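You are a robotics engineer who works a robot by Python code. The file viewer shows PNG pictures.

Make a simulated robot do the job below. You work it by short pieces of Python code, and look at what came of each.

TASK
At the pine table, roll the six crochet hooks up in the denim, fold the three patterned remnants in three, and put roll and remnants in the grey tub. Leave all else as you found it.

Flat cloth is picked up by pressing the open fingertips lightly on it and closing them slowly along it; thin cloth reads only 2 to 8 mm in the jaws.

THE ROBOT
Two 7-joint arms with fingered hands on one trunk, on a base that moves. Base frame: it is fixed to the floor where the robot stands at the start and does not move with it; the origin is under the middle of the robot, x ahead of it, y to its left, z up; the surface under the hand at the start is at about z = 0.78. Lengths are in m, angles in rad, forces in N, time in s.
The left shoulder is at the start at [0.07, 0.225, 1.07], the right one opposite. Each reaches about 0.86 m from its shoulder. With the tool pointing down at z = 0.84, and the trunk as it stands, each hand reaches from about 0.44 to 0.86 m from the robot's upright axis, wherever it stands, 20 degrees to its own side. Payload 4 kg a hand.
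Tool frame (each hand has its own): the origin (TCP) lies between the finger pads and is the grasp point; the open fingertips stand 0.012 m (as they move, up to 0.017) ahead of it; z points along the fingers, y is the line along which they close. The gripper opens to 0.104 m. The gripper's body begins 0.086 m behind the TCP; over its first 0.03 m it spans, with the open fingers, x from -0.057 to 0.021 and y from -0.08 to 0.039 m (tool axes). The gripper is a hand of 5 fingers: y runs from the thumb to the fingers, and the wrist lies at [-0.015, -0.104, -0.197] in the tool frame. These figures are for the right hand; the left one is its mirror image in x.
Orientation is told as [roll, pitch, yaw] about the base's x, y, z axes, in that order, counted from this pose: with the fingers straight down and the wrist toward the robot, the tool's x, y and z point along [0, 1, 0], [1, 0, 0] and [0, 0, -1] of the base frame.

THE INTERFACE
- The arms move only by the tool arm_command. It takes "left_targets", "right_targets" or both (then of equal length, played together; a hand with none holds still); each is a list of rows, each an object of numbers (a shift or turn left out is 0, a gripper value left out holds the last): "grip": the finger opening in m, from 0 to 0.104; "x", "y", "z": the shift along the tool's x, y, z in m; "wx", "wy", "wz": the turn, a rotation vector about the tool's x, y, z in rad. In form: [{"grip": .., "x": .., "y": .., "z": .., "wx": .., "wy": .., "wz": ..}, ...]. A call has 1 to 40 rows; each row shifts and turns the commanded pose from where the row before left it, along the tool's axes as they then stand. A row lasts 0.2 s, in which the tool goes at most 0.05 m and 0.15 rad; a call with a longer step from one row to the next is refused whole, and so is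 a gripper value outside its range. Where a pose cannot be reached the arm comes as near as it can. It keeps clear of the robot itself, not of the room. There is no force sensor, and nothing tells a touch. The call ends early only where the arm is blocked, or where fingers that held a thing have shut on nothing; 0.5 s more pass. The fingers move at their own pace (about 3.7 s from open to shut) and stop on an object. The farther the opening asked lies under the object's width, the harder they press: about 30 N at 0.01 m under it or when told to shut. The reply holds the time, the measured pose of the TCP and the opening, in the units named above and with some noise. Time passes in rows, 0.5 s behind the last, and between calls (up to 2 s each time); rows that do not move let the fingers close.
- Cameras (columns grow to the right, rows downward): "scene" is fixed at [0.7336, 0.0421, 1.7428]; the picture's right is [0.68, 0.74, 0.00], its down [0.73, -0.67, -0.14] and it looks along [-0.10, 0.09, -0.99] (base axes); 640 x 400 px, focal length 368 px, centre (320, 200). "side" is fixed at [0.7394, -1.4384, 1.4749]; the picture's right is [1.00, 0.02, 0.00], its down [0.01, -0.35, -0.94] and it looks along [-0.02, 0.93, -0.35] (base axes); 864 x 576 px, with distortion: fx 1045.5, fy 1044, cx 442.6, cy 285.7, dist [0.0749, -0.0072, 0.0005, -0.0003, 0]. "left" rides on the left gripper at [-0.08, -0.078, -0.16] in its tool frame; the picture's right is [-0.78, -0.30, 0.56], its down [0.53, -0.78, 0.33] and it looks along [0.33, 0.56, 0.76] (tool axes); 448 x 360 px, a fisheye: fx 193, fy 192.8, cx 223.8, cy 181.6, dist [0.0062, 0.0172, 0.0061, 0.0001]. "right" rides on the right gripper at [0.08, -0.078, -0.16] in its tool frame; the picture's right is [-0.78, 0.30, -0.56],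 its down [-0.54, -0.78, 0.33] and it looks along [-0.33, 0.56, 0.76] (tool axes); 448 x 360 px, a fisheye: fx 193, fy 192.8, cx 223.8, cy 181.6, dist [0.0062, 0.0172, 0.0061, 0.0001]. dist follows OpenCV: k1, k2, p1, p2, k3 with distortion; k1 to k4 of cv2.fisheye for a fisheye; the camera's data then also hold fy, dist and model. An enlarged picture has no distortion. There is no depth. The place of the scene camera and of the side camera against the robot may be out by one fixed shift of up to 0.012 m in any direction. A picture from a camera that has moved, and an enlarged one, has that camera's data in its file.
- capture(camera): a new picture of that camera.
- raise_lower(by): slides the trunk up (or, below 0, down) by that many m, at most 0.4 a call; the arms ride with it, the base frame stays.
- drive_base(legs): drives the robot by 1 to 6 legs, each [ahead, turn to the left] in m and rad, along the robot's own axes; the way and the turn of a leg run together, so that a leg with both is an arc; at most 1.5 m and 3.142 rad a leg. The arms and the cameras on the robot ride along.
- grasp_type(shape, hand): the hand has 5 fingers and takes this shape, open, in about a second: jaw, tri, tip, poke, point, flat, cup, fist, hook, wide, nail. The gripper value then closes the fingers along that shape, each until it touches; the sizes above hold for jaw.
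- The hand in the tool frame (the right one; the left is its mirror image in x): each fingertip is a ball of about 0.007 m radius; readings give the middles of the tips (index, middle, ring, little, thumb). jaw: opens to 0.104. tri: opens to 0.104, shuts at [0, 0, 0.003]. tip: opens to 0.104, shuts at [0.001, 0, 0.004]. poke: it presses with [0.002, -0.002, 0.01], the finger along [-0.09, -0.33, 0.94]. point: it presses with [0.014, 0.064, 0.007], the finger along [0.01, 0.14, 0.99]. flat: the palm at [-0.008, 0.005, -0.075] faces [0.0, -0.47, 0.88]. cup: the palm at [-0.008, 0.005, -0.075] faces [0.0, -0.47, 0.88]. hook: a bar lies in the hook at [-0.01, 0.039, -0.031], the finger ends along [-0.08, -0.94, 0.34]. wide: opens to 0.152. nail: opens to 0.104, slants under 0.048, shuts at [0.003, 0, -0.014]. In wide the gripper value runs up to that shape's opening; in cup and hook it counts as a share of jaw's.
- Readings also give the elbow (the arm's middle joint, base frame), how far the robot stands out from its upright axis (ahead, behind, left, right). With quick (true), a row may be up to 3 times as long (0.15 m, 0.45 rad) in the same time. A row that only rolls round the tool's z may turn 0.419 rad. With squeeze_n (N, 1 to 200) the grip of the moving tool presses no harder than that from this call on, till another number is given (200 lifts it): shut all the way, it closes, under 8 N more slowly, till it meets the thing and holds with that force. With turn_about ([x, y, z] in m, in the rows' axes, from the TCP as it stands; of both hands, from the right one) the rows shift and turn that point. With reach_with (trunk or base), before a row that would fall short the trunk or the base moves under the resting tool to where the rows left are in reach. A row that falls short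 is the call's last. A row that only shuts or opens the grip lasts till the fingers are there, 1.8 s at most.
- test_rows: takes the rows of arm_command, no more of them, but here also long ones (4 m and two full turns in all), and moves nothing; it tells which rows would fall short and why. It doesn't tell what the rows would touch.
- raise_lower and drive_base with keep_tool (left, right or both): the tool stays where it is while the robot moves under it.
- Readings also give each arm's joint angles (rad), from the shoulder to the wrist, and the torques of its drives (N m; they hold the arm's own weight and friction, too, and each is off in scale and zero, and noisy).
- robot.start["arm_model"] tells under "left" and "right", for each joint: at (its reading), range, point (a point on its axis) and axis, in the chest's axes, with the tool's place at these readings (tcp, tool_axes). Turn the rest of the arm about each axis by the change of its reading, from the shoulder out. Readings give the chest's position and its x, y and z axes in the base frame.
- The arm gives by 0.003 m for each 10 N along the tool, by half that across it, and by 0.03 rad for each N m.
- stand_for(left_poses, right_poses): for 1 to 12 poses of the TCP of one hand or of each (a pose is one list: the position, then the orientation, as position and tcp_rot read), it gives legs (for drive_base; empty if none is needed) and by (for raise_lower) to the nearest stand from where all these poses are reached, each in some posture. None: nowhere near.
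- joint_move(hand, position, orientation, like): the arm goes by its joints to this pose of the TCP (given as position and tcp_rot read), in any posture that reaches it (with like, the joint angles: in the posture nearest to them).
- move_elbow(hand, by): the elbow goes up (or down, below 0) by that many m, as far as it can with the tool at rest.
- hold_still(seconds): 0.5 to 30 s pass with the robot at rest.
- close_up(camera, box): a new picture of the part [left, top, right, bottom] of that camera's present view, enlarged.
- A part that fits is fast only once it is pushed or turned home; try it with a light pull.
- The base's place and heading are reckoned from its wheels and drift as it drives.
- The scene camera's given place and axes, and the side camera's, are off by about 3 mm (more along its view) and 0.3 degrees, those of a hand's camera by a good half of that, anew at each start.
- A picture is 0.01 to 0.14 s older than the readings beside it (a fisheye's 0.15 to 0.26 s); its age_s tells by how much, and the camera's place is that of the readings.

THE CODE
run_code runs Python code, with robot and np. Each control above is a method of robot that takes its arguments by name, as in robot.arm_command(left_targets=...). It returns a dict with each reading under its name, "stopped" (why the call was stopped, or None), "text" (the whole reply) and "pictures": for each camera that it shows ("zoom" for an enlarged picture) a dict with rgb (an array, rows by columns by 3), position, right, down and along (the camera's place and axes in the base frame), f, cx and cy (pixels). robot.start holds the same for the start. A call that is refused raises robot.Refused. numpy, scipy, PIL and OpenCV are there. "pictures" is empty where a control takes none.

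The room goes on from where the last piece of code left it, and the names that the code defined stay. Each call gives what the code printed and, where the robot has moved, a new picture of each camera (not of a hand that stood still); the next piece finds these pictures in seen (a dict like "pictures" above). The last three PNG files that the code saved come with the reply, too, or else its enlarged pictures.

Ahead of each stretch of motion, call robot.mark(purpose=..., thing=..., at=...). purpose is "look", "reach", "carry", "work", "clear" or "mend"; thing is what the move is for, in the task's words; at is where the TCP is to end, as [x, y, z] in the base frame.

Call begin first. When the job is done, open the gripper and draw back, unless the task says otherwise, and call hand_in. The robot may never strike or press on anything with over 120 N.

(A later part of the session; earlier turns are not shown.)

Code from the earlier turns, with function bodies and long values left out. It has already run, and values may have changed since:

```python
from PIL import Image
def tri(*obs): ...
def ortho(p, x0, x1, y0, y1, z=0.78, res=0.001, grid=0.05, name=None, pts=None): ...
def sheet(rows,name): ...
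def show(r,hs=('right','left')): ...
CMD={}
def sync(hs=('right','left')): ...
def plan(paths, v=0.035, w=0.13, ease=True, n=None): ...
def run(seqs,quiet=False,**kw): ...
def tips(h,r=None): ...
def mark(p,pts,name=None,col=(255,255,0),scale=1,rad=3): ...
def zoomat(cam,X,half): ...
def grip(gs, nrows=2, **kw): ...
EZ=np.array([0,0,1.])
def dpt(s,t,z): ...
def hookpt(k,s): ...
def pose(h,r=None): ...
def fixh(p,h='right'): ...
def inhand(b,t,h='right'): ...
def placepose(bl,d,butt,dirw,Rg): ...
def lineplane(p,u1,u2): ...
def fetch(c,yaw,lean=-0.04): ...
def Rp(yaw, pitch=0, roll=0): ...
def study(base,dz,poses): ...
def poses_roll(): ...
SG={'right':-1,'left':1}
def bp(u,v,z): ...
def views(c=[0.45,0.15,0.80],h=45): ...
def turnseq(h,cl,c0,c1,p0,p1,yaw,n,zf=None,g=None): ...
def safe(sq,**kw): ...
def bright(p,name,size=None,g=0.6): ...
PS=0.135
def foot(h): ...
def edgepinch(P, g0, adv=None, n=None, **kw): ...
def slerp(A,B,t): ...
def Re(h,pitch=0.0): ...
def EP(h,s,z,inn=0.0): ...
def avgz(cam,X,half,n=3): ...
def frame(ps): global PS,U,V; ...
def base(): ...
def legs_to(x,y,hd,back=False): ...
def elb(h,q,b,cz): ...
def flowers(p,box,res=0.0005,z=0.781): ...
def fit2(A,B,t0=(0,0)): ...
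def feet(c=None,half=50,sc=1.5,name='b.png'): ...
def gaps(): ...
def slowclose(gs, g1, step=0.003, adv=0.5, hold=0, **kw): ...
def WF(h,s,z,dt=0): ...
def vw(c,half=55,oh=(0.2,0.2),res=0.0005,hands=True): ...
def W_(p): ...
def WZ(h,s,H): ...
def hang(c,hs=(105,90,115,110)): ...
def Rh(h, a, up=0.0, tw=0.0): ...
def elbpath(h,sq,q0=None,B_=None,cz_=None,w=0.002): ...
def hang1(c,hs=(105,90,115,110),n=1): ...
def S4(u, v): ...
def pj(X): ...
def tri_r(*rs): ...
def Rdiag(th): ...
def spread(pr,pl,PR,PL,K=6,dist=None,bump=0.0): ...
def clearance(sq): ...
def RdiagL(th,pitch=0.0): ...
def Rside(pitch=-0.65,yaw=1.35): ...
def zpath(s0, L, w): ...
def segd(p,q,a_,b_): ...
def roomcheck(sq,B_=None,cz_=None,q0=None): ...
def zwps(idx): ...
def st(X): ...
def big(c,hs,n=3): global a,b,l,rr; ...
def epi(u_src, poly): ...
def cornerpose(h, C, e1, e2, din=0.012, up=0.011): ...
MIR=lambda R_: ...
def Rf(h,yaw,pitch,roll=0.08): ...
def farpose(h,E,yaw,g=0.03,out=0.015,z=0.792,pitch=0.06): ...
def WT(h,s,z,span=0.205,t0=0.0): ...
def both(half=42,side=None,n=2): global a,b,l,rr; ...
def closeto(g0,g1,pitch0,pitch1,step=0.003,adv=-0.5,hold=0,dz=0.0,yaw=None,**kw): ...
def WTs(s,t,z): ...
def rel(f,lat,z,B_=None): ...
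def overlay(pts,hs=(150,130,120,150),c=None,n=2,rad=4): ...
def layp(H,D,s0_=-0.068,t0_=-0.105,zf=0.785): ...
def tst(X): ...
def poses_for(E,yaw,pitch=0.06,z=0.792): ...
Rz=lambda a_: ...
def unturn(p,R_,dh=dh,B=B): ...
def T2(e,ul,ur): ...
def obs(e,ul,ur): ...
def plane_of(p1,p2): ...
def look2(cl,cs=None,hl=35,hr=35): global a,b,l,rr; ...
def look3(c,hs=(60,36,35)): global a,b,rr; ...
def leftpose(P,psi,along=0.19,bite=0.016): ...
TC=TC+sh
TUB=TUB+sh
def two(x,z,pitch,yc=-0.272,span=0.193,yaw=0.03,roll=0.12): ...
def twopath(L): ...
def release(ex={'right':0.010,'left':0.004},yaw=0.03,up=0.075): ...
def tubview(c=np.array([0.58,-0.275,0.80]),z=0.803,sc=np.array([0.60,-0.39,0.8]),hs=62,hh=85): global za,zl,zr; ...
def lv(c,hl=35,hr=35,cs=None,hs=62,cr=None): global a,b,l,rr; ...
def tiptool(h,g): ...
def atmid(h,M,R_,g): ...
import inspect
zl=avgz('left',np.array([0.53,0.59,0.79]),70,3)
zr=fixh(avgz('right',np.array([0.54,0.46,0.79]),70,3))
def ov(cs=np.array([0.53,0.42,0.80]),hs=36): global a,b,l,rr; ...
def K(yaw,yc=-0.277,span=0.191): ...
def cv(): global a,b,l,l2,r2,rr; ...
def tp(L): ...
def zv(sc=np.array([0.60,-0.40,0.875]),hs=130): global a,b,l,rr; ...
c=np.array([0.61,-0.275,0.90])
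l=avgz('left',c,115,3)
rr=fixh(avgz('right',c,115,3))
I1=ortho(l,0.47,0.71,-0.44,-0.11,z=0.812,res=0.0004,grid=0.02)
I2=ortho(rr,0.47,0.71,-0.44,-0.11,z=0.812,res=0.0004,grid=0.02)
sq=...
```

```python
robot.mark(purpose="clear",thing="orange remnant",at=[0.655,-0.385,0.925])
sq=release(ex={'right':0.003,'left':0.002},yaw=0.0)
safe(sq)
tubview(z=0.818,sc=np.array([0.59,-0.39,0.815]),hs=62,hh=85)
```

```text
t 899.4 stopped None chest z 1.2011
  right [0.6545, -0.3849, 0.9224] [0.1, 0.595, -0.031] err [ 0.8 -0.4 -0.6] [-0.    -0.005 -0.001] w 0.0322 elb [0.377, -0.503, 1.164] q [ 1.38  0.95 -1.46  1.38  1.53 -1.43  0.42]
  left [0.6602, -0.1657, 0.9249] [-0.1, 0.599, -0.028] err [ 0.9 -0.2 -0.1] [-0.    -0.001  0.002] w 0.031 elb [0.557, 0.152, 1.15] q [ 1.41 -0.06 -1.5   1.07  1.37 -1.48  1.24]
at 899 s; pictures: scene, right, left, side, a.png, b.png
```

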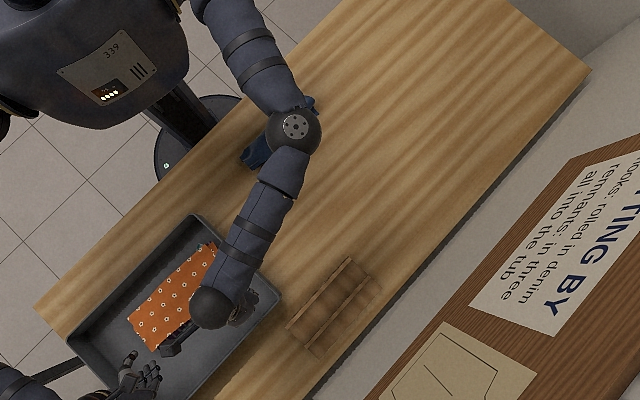

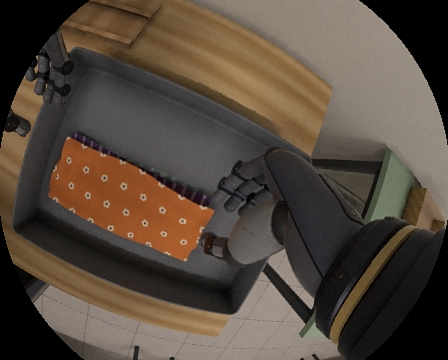

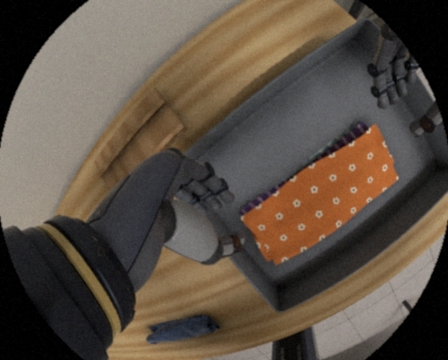

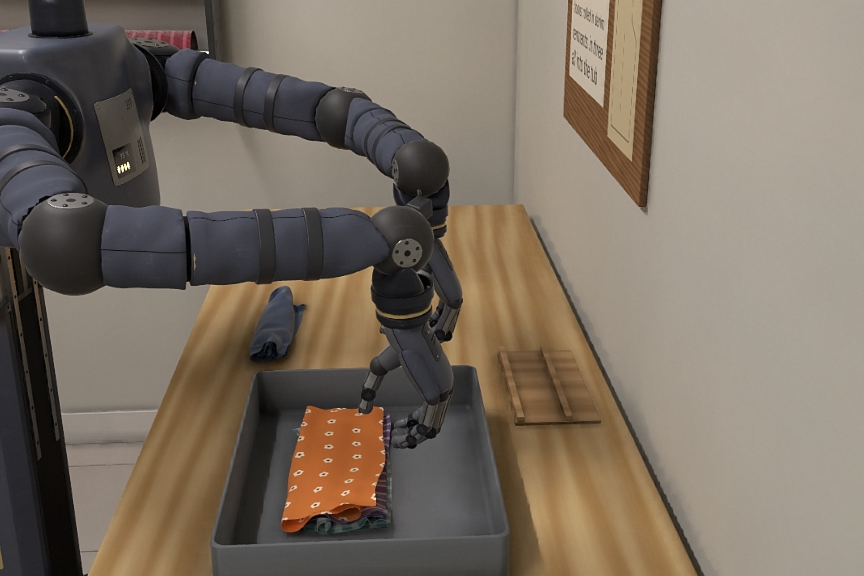

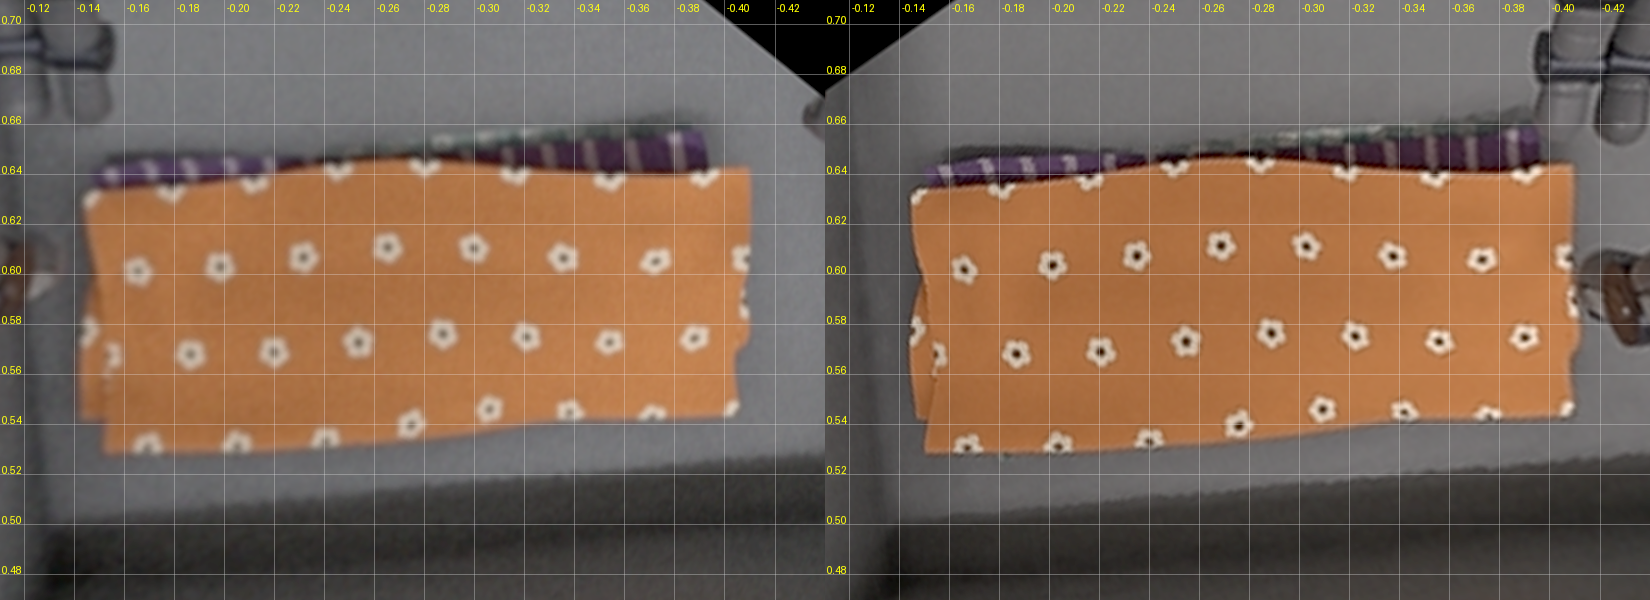

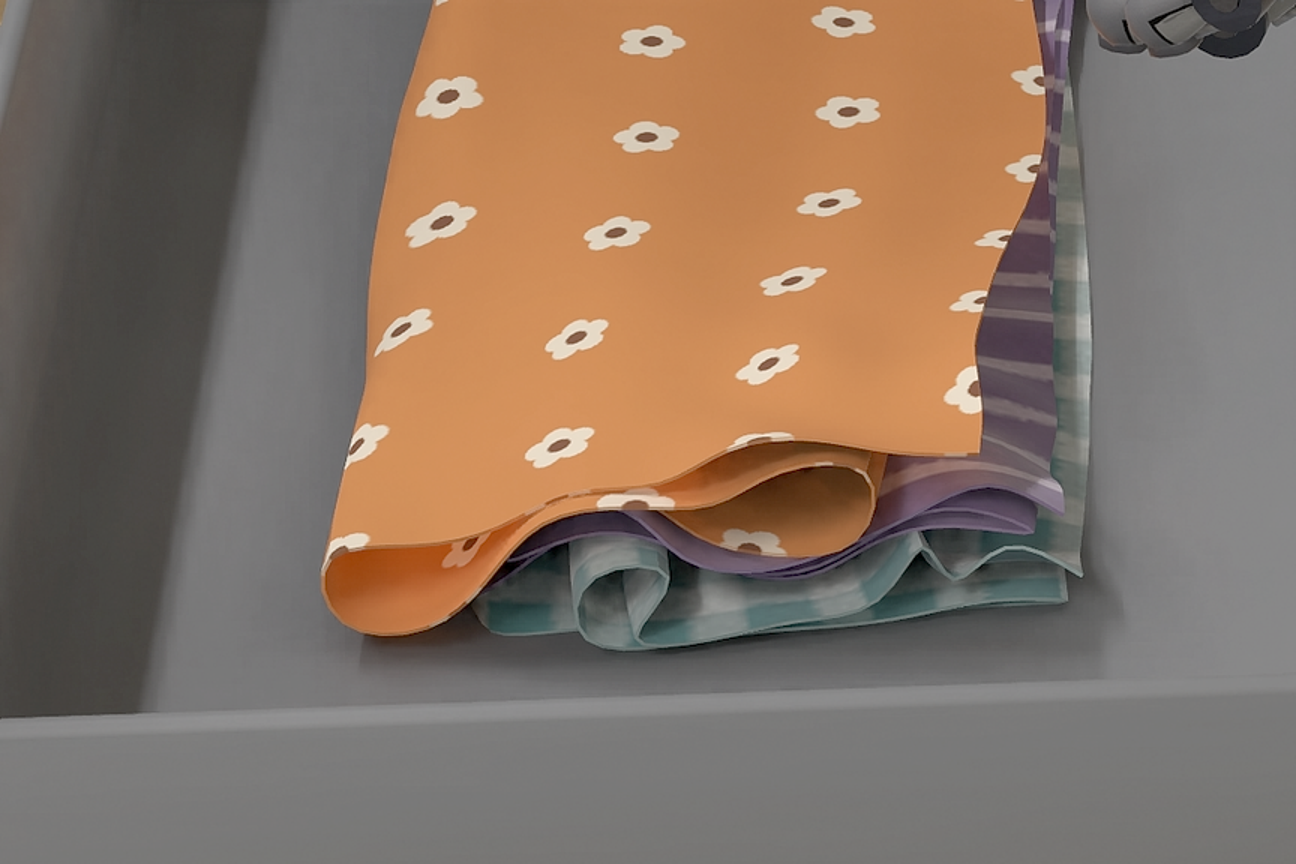

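```python
print(PS,TUB,TC)
G={'right':np.array([0.432,0.085,0.794]),'left':np.array([0.425,0.29,0.794])}
D={'right':np.array([0.708,-0.385,0.80]),'left':np.array([0.696,-0.18,0.80])}
for bx,by in((0.02,-0.012),(0.05,-0.01)):
  for dz in (0.05,0.13):
    for hd in (0.2,0.35):
        print('pick',bx,by,hd,dz);study((bx,by,hd),dz,{h:[('g',G[h],Re(h,0.0))] for h in SG})
    for hd in (-0.2,-0.35):
        print('put',bx,by,hd,dz);study((bx,by,hd),dz,{h:[('d',D[h],Re(h,-0.1))] for h in SG})
```

```text
0.07 [[ 0.4555 -0.113   0.85  ]
 [ 0.7505 -0.088   0.85  ]
 [ 0.7825 -0.495   0.85  ]
 [ 0.4875 -0.52    0.85  ]] [ 0.619 -0.304  0.85 ]
pick 0.02 -0.012 0.2 0.05
   right g [ 1.12  0.32 -1.6   2.09  0.47 -1.75  1.81] err 0.0 0.0 clear 0.18 elbz 0.98
   left g [ 0.64  1.1  -0.98  2.22  0.64 -1.11  0.94] err 0.0 0.0 clear 0.24 elbz 1.0
pick 0.02 -0.012 0.35 0.05
   right g [ 1.08  0.48 -1.58  2.2   0.45 -1.81  1.89] err 0.0 0.0 clear 0.17 elbz 0.98
   left g [ 0.74  0.87 -1.03  2.11  0.66 -1.18  0.8 ] err 0.0 0.0 clear 0.24 elbz 0.96
put 0.02 -0.012 -0.2 0.05
   right d [ 1.18  0.55 -1.21  0.95  1.21 -0.75  0.08] err 0.0 0.0 clear 0.3 elbz 1.01
   left d [ 1.13  0.01 -1.24  1.03  0.35 -1.26  1.26] err 0.0 0.0 clear 0.24 elbz 0.99
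put 0.02 -0.012 -0.35 0.05
   right d [ 1.22  0.23 -1.15  0.64  1.25 -0.76 -0.13] err 0.0 0.0 clear 0.27 elbz 1.02
   left d [ 1.08  0.24 -1.18  1.25  0.34 -1.36  1.32] err 0.0 0.0 clear 0.25 elbz 0.97
pick 0.02 -0.012 0.2 0.13
   right g [ 0.97  0.32 -1.68  1.95  0.29 -1.61  1.81] err 0.0 0.0 clear 0.19 elbz 1.02
   left g [ 0.52  1.04 -1.06  2.08  0.45 -0.95  0.97] err 0.0 0.0 clear 0.24 elbz 1.05
pick 0.02 -0.012 0.35 0.13
   right g [ 0.94  0.48 -1.66  2.05  0.27 -1.66  1.89] err 0.0 0.0 clear 0.18 elbz 1.02
   left g [ 0.63  0.83 -1.11  1.97  0.51 -1.    0.81] err 0.0 0.0 clear 0.24 elbz 1.02
put 0.02 -0.012 -0.2 0.13
   right d [ 1.07  0.44 -1.18  0.74  1.27 -0.61 -0.09] err 0.0 0.0 clear 0.28 elbz 1.06
   left d [ 1.04 -0.05 -1.28  0.84  0.27 -1.08  1.31] err 0.0 0.0 clear 0.22 elbz 1.04
put 0.02 -0.012 -0.35 0.13
   right d [ 1.19 -0.   -0.94  0.13  1.38 -0.61 -0.61] err 0.001 0.0 clear 0.25 elbz 1.09
   left d [ 0.98  0.19 -1.22  1.09  0.25 -1.2   1.37] err 0.0 0.0 clear 0.23 elbz 1.02
pick 0.05 -0.01 0.2 0.05
   right g [ 1.09  0.29 -1.63  2.15  0.45 -1.83  1.87] err 0.0 0.0 clear 0.15 elbz 0.97
   left g [ 0.6   1.18 -1.    2.32  0.6  -1.09  1.  ] err 0.0 0.0 clear 0.22 elbz 1.01
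pick 0.05 -0.01 0.35 0.05
   right g [ 1.06  0.43 -1.6   2.26  0.43 -1.9   1.95] err 0.0 0.0 clear 0.14 elbz 0.97
   left g [ 0.7   0.94 -1.03  2.21  0.64 -1.18  0.85] err 0.0 0.0 clear 0.22 elbz 0.97
put 0.05 -0.01 -0.2 0.05
   right d [ 1.16  0.66 -1.26  1.14  1.17 -0.74  0.21] err 0.0 0.0 clear 0.31 elbz 1.02
   left d [ 1.1   0.04 -1.25  1.17  0.33 -1.35  1.32] err 0.0 0.0 clear 0.23 elbz 0.98
put 0.05 -0.01 -0.35 0.05
   right d [ 1.2   0.38 -1.23  0.91  1.21 -0.76  0.04] err 0.0 0.0 clear 0.28 elbz 1.01
   left d [ 1.05  0.26 -1.2   1.37  0.31 -1.44  1.37] err 0.0 0.0 clear 0.25 elbz 0.96
pick 0.05 -0.01 0.2 0.13
   right g [ 0.95  0.3  -1.72  2.01  0.26 -1.68  1.86] err 0.0 0.0 clear 0.16 elbz 1.01
   left g [ 0.47  1.1  -1.08  2.16  0.39 -0.94  1.04] err 0.0 0.0 clear 0.22 elbz 1.06
pick 0.05 -0.01 0.35 0.13
   right g [ 0.92  0.45 -1.7   2.11  0.24 -1.74  1.95] err 0.0 0.0 clear 0.16 elbz 1.01
   left g [ 0.58  0.9  -1.12  2.06  0.46 -1.    0.87] err 0.0 0.0 clear 0.22 elbz 1.02
put 0.05 -0.01 -0.2 0.13
   right d [ 1.06  0.58 -1.28  0.97  1.2  -0.59  0.11] err 0.0 0.0 clear 0.29 elbz 1.06
   left d [ 1.   -0.   -1.29  1.    0.23 -1.18  1.36] err 0.0 0.0 clear 0.22 elbz 1.03
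put 0.05 -0.01 -0.35 0.13
   right d [ 1.09  0.28 -1.19  0.69  1.26 -0.62 -0.14] err 0.0 0.0 clear 0.26 elbz 1.06
   left d [ 0.95  0.22 -1.24  1.22  0.22 -1.28  1.42] err 0.0 0.0 clear 0.23 elbz 1.01
at 899 s; pictures: none, as the robot has not moved
```

```python
robot.mark(purpose="reach",thing="denim roll",at=[0.432,0.085,0.794])
r=robot.drive_base(legs=[[-0.11,0.33]]);show(r);sync()
c=np.array([0.435,0.185,0.80])
b=W_(avgz('scene',c,52,5));a=W_(avgz('side',np.array([0.435,0.15,0.80]),60,4))
I=ortho(b,0.36,0.52,0.02,0.36,z=0.797,res=0.0003,grid=0.02)
bright(dict(rgb=np.array(I)),None,I.size,0.55).save('a.png');bright(a,None,(1296,864),0.6).save('b.png')
```

```text
t 901.4 stopped None base [0.0381, -0.0085, 0.233] chest [0.0401, -0.0053, 1.2011]
  right [0.643, -0.2102, 0.9218] [0.103, 0.599, 0.295] w 0.0322 q [1.377, 0.953, -1.456, 1.381, 1.529, -1.433, 0.419] elb [0.418, -0.41, 1.164]
  left [0.5788, -0.0009, 0.9253] [-0.099, 0.599, 0.297] w 0.031 q [1.41, -0.061, -1.496, 1.068, 1.374, -1.475, 1.243] elb [0.379, 0.267, 1.15]
at 901 s; pictures: scene, right, left, side, a.png, b.png
```

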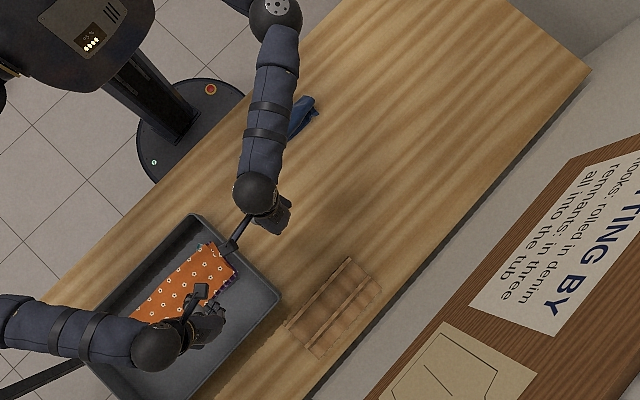

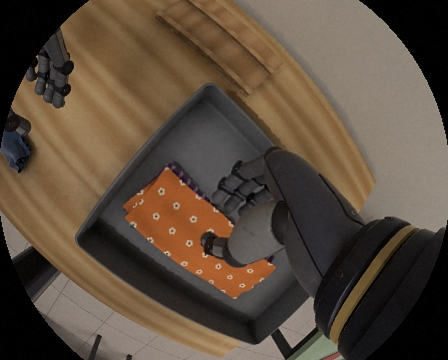

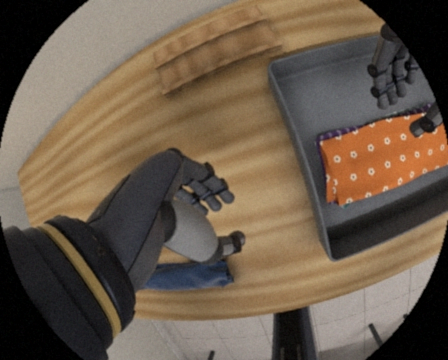

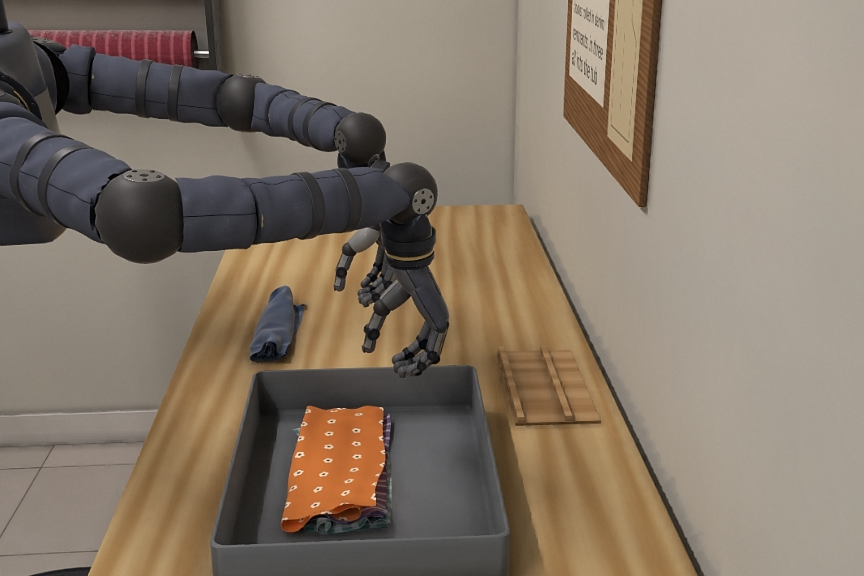

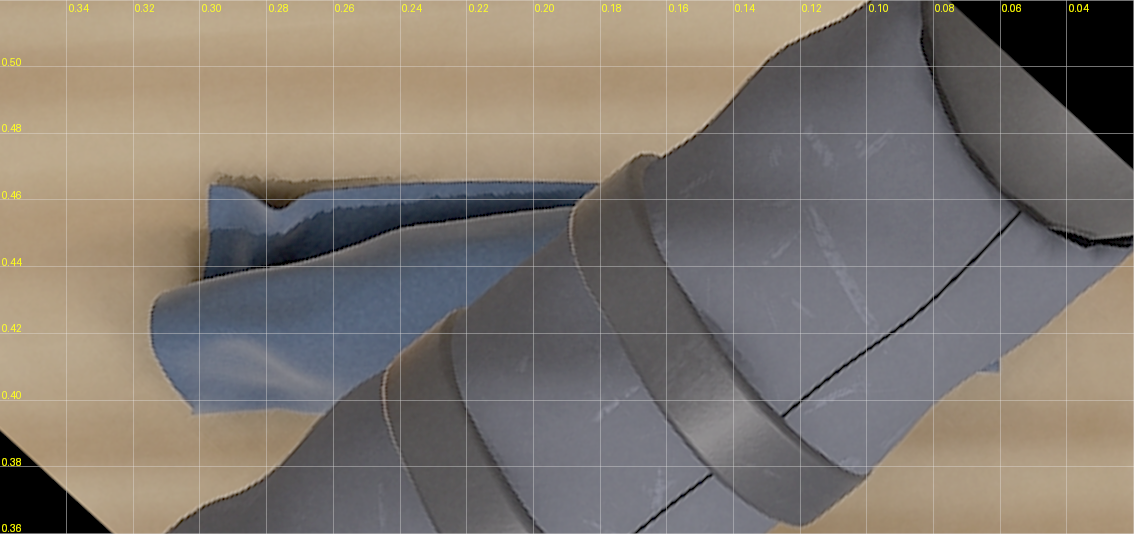

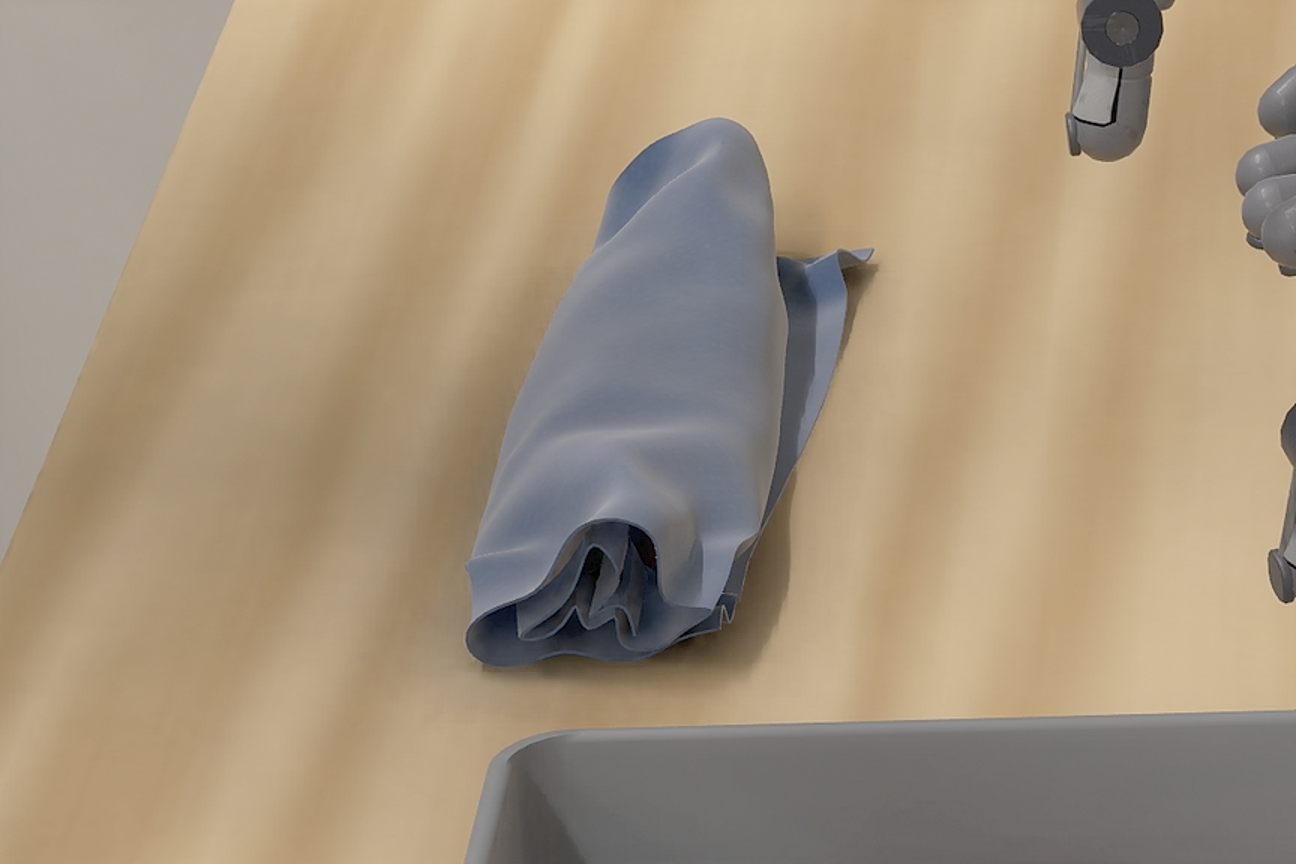

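```python
G={'right':np.array([0.433,0.083,0.794]),'left':np.array([0.427,0.283,0.794])}
mid={'right':(np.array([0.52,-0.04,0.915]),Rf('right',0.17,0.25,0.08)),'left':(np.array([0.49,0.165,0.915]),Rf('left',0.15,0.25,0.08))}
sq=plan({h:[(mid[h][0],mid[h][1],0.09),(G[h]+EZ*0.065,Re(h,0.0),0.09)] for h in SG},v=0.035)
print(clearance(sq).min());roomcheck(sq)
robot.mark(purpose="reach",thing="denim roll",at=G['right'].tolist())
safe(sq)
def rv(z=0.795):
    global zl,zr
    zl=avgz('left',np.array([0.43,0.24,0.79]),60,3);zr=fixh(avgz('right',np.array([0.43,0.13,0.79]),60,3))
    I1=ortho(zl,0.36,0.51,0.03,0.35,z=z,res=0.0003,grid=0.02);I2=ortho(zr,0.36,0.51,0.03,0.35,z=z,res=0.0003,grid=0.02)
    o=Image.new('RGB',(I1.size[0],I1.size[1]*2));o.paste(bright(dict(rgb=np.array(I1)),None,I1.size,0.55),(0,0));o.paste(bright(dict(rgb=np.array(I2)),None,I2.size,0.55),(0,I1.size[1]));o.save('a.png')
rv()
```

```text
0.066
right rim dist forearm/hand/cam [0.216 0.168 0.255] min z elbow/wrist/cam [1.067 1.055 1.024] ikerr 0.0 q end [ 1.14  0.35 -1.7   2.14  0.46 -1.75  1.93] elb [ 0.46 -0.24  1.07]
left rim dist forearm/hand/cam [0.332 0.224 0.264] min z elbow/wrist/cam [1.142 1.055 1.024] ikerr 0.0 q end [ 1.22  1.11 -1.72  2.24  0.54 -0.96  1.25] elb [0.14 0.54 1.14]
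t 904.2 stopped None chest z 1.2011
  right [0.432, 0.0834, 0.8588] [0.058, -0.003, 0.093] err [-1.   0.4 -0.2] [-0.002 -0.003  0.003] w 0.0899 elb [0.462, -0.233, 1.07] q [ 1.15  0.35 -1.72  2.15  0.46 -1.75  1.94]
  left [0.4267, 0.2837, 0.8589] [-0.061, -0.002, 0.014] err [-0.3  0.7 -0.1] [-0.001 -0.002  0.004] w 0.0896 elb [0.137, 0.545, 1.141] q [ 1.21  1.11 -1.72  2.24  0.53 -0.97  1.26]
at 904 s; pictures: scene, right, left, side, a.png
```

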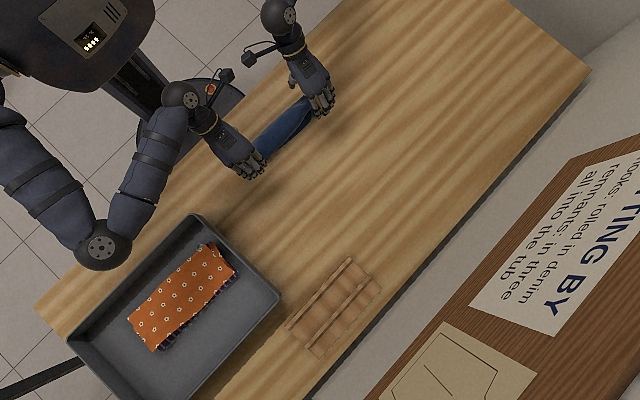

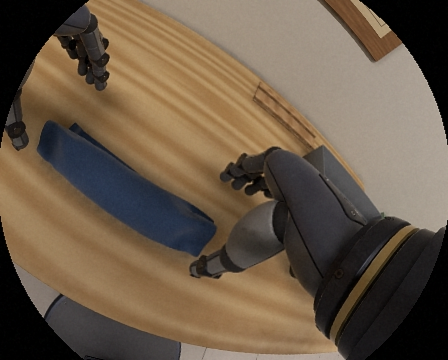

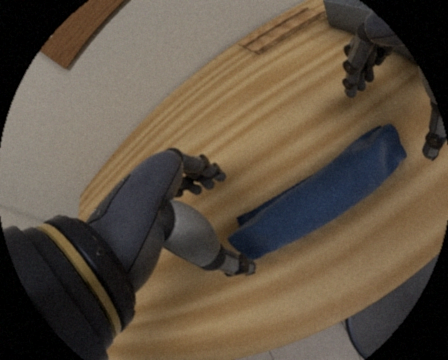

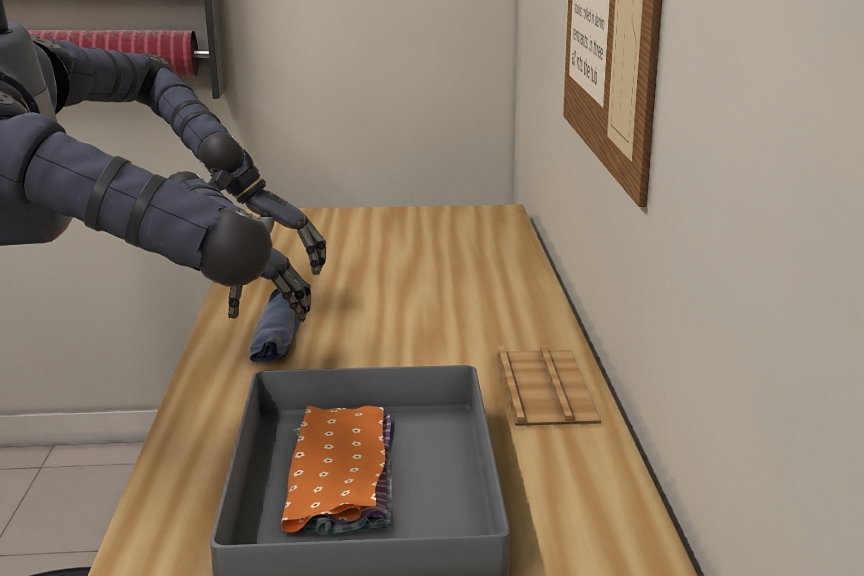

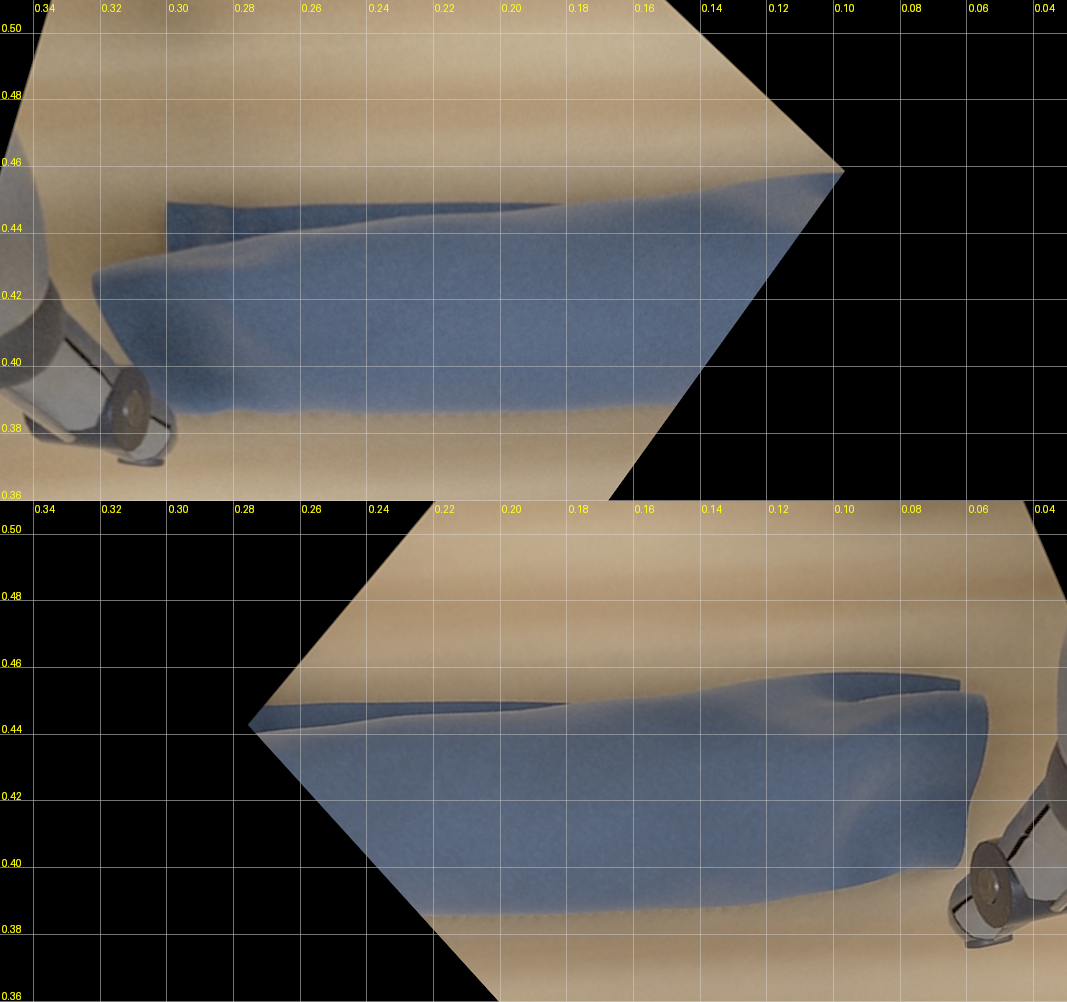

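```python
G={'right':np.array([0.428,0.082,0.794]),'left':np.array([0.419,0.281,0.794])}
robot.mark(purpose="reach",thing="denim roll",at=G['right'].tolist())
safe(plan({h:[(G[h]+EZ*0.03,Re(h,0.0),None),(G[h],Re(h,0.0),None)] for h in SG},v=[0.022,0.012]))
grip({'right':0.0,'left':0.0},3,squeeze_n=25)
ov(cs=np.array([0.435,0.09,0.805]),hs=45)
```

```text
t 905.7 stopped None chest z 1.2013
  right [0.4279, 0.0826, 0.794] [0.058, -0.002, 0.094] err [-0.1  0.6  0. ] [-0.002 -0.002  0.004] w 0.0899 elb [0.449, -0.234, 1.044] q [ 1.07  0.34 -1.83  2.04  0.33 -1.64  1.99]
  left [0.4187, 0.2816, 0.794] [-0.063, 0.0, 0.014] err [-0.3  0.6  0. ] [-0.003 -0.     0.004] w 0.0896 elb [0.144, 0.536, 1.113] q [ 1.08  1.05 -1.78  2.14  0.32 -0.89  1.38]
t 909.7 right w 0.0 err [-0.6  1.1  1.2] stopped None tips [[0.0059, 0.0025, 0.0033], [-0.0137, 0.0034, 0.0032], [-0.028, -0.0011, -0.0004], [-0.043, 0.0403, -0.0122], [0.0005, -0.0129, 0.0027]]
t 909.7 left w 0.0 err [-0.6  0.4  0.9] stopped None tips [[-0.0061, 0.005, 0.0055], [0.0093, 0.0027, 0.0048], [0.027, 0.0004, -0.0002], [0.042, 0.0015, -0.0124], [-0.0001, -0.0099, 0.004]]
at 916 s; pictures: scene, right, left, side, a.png
```

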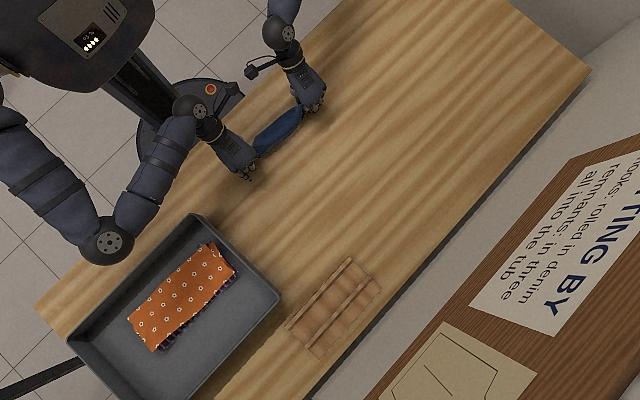

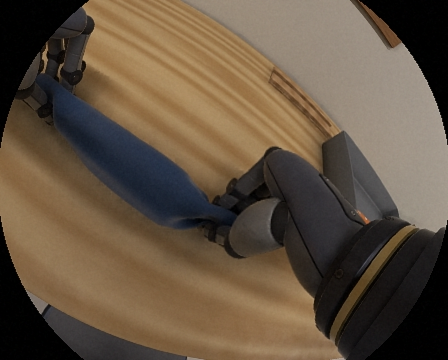

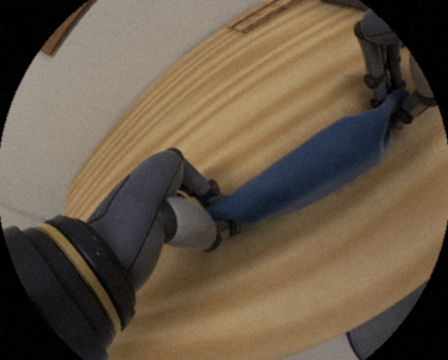

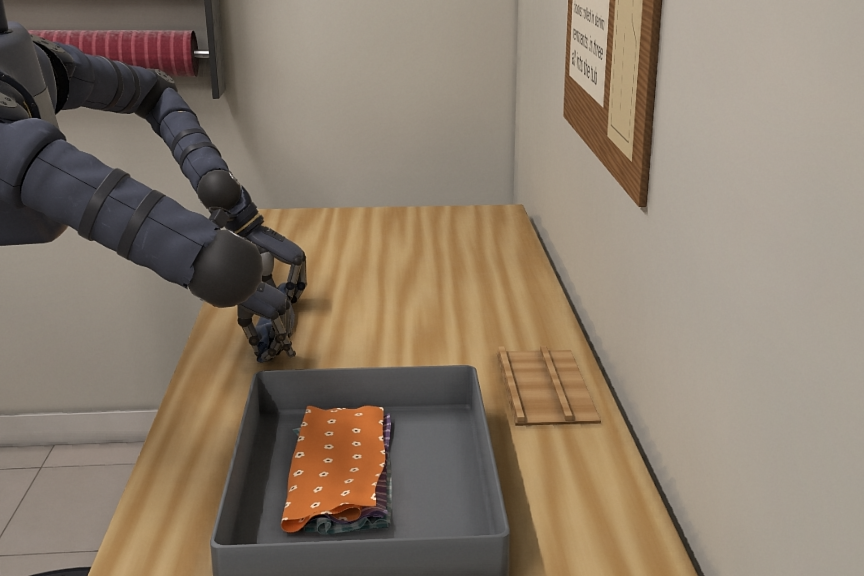

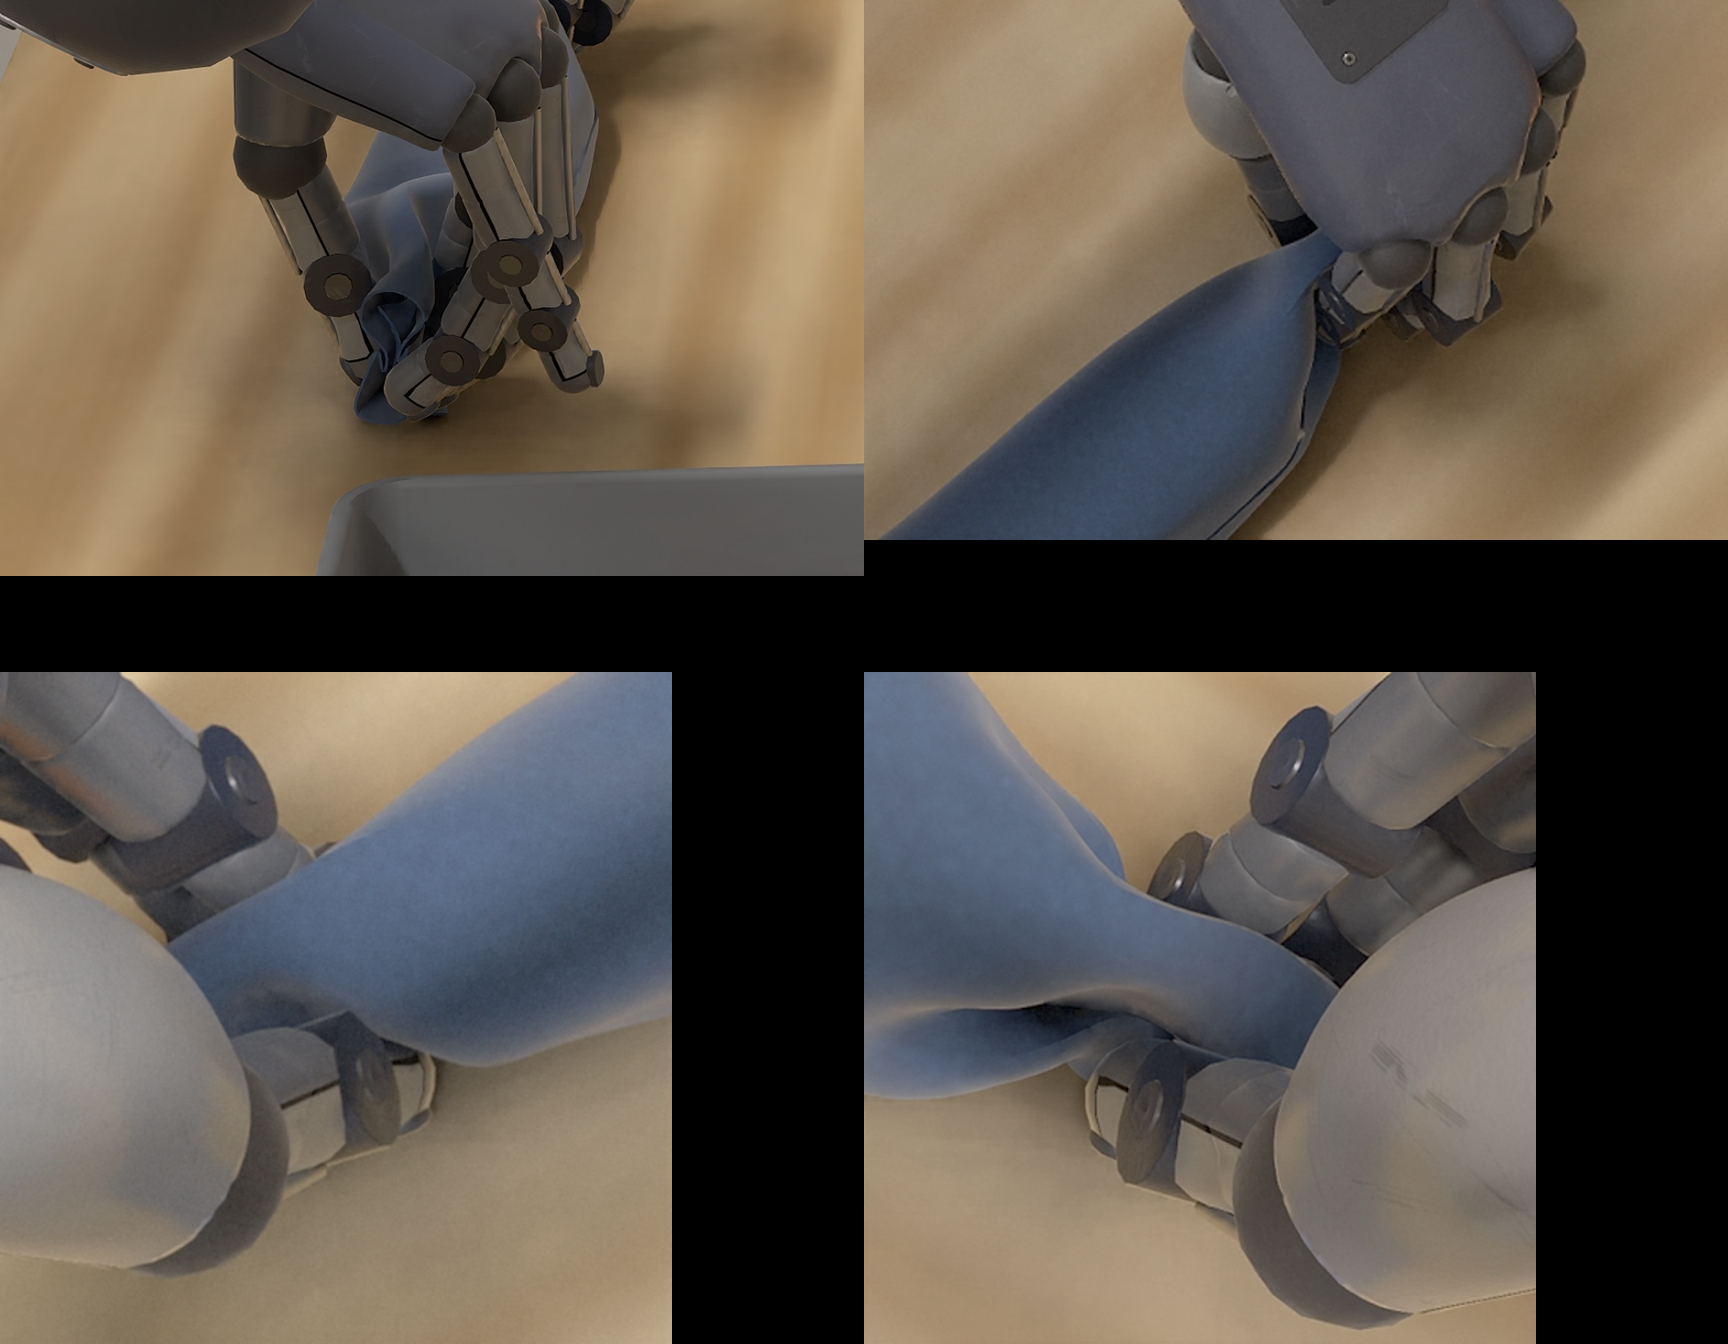

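```python
robot.mark(purpose="carry",thing="denim roll",at=[0.705,-0.38,0.80])
safe(plan({h:[(CMD[h][0]+[0,-SG[h]*0.003,0.034],CMD[h][1],None)] for h in SG},v=0.006))
def rv2(cs=None):
    global a,b,l,rr
    c=(CMD['left'][0]+CMD['right'][0])/2
    a=W_(avgz('side',CMD['right'][0] if cs is None else cs,55,2));b=W_(avgz('scene',c,45,2));l=avgz('left',c,70,2);rr=fixh(avgz('right',c,70,2))
    sheet([[bright(a,None,(864,576),0.6),bright(b,None,(864,540),0.55)],[bright(l,None,(672,672),0.55),bright(rr,None,(672,672),0.55)]],'a.png')
rv2()
```

```text
t 917.8 stopped None chest z 1.2013
  right [0.4275, 0.085, 0.8279] [0.058, -0.002, 0.094] err [-0.5  0.  -0.1] [-0.002 -0.002  0.004] w 0.0 elb [0.455, -0.232, 1.055] q [ 1.1   0.34 -1.77  2.1   0.39 -1.71  1.96]
  left [0.419, 0.2788, 0.8278] [-0.061, 0.0, 0.007] err [ 0.   0.8 -0.2] [-0.001 -0.    -0.003] w 0.0 elb [0.14, 0.541, 1.127] q [ 1.14  1.08 -1.75  2.21  0.42 -0.94  1.32]
at 918 s; pictures: scene, right, left, side, a.png
```

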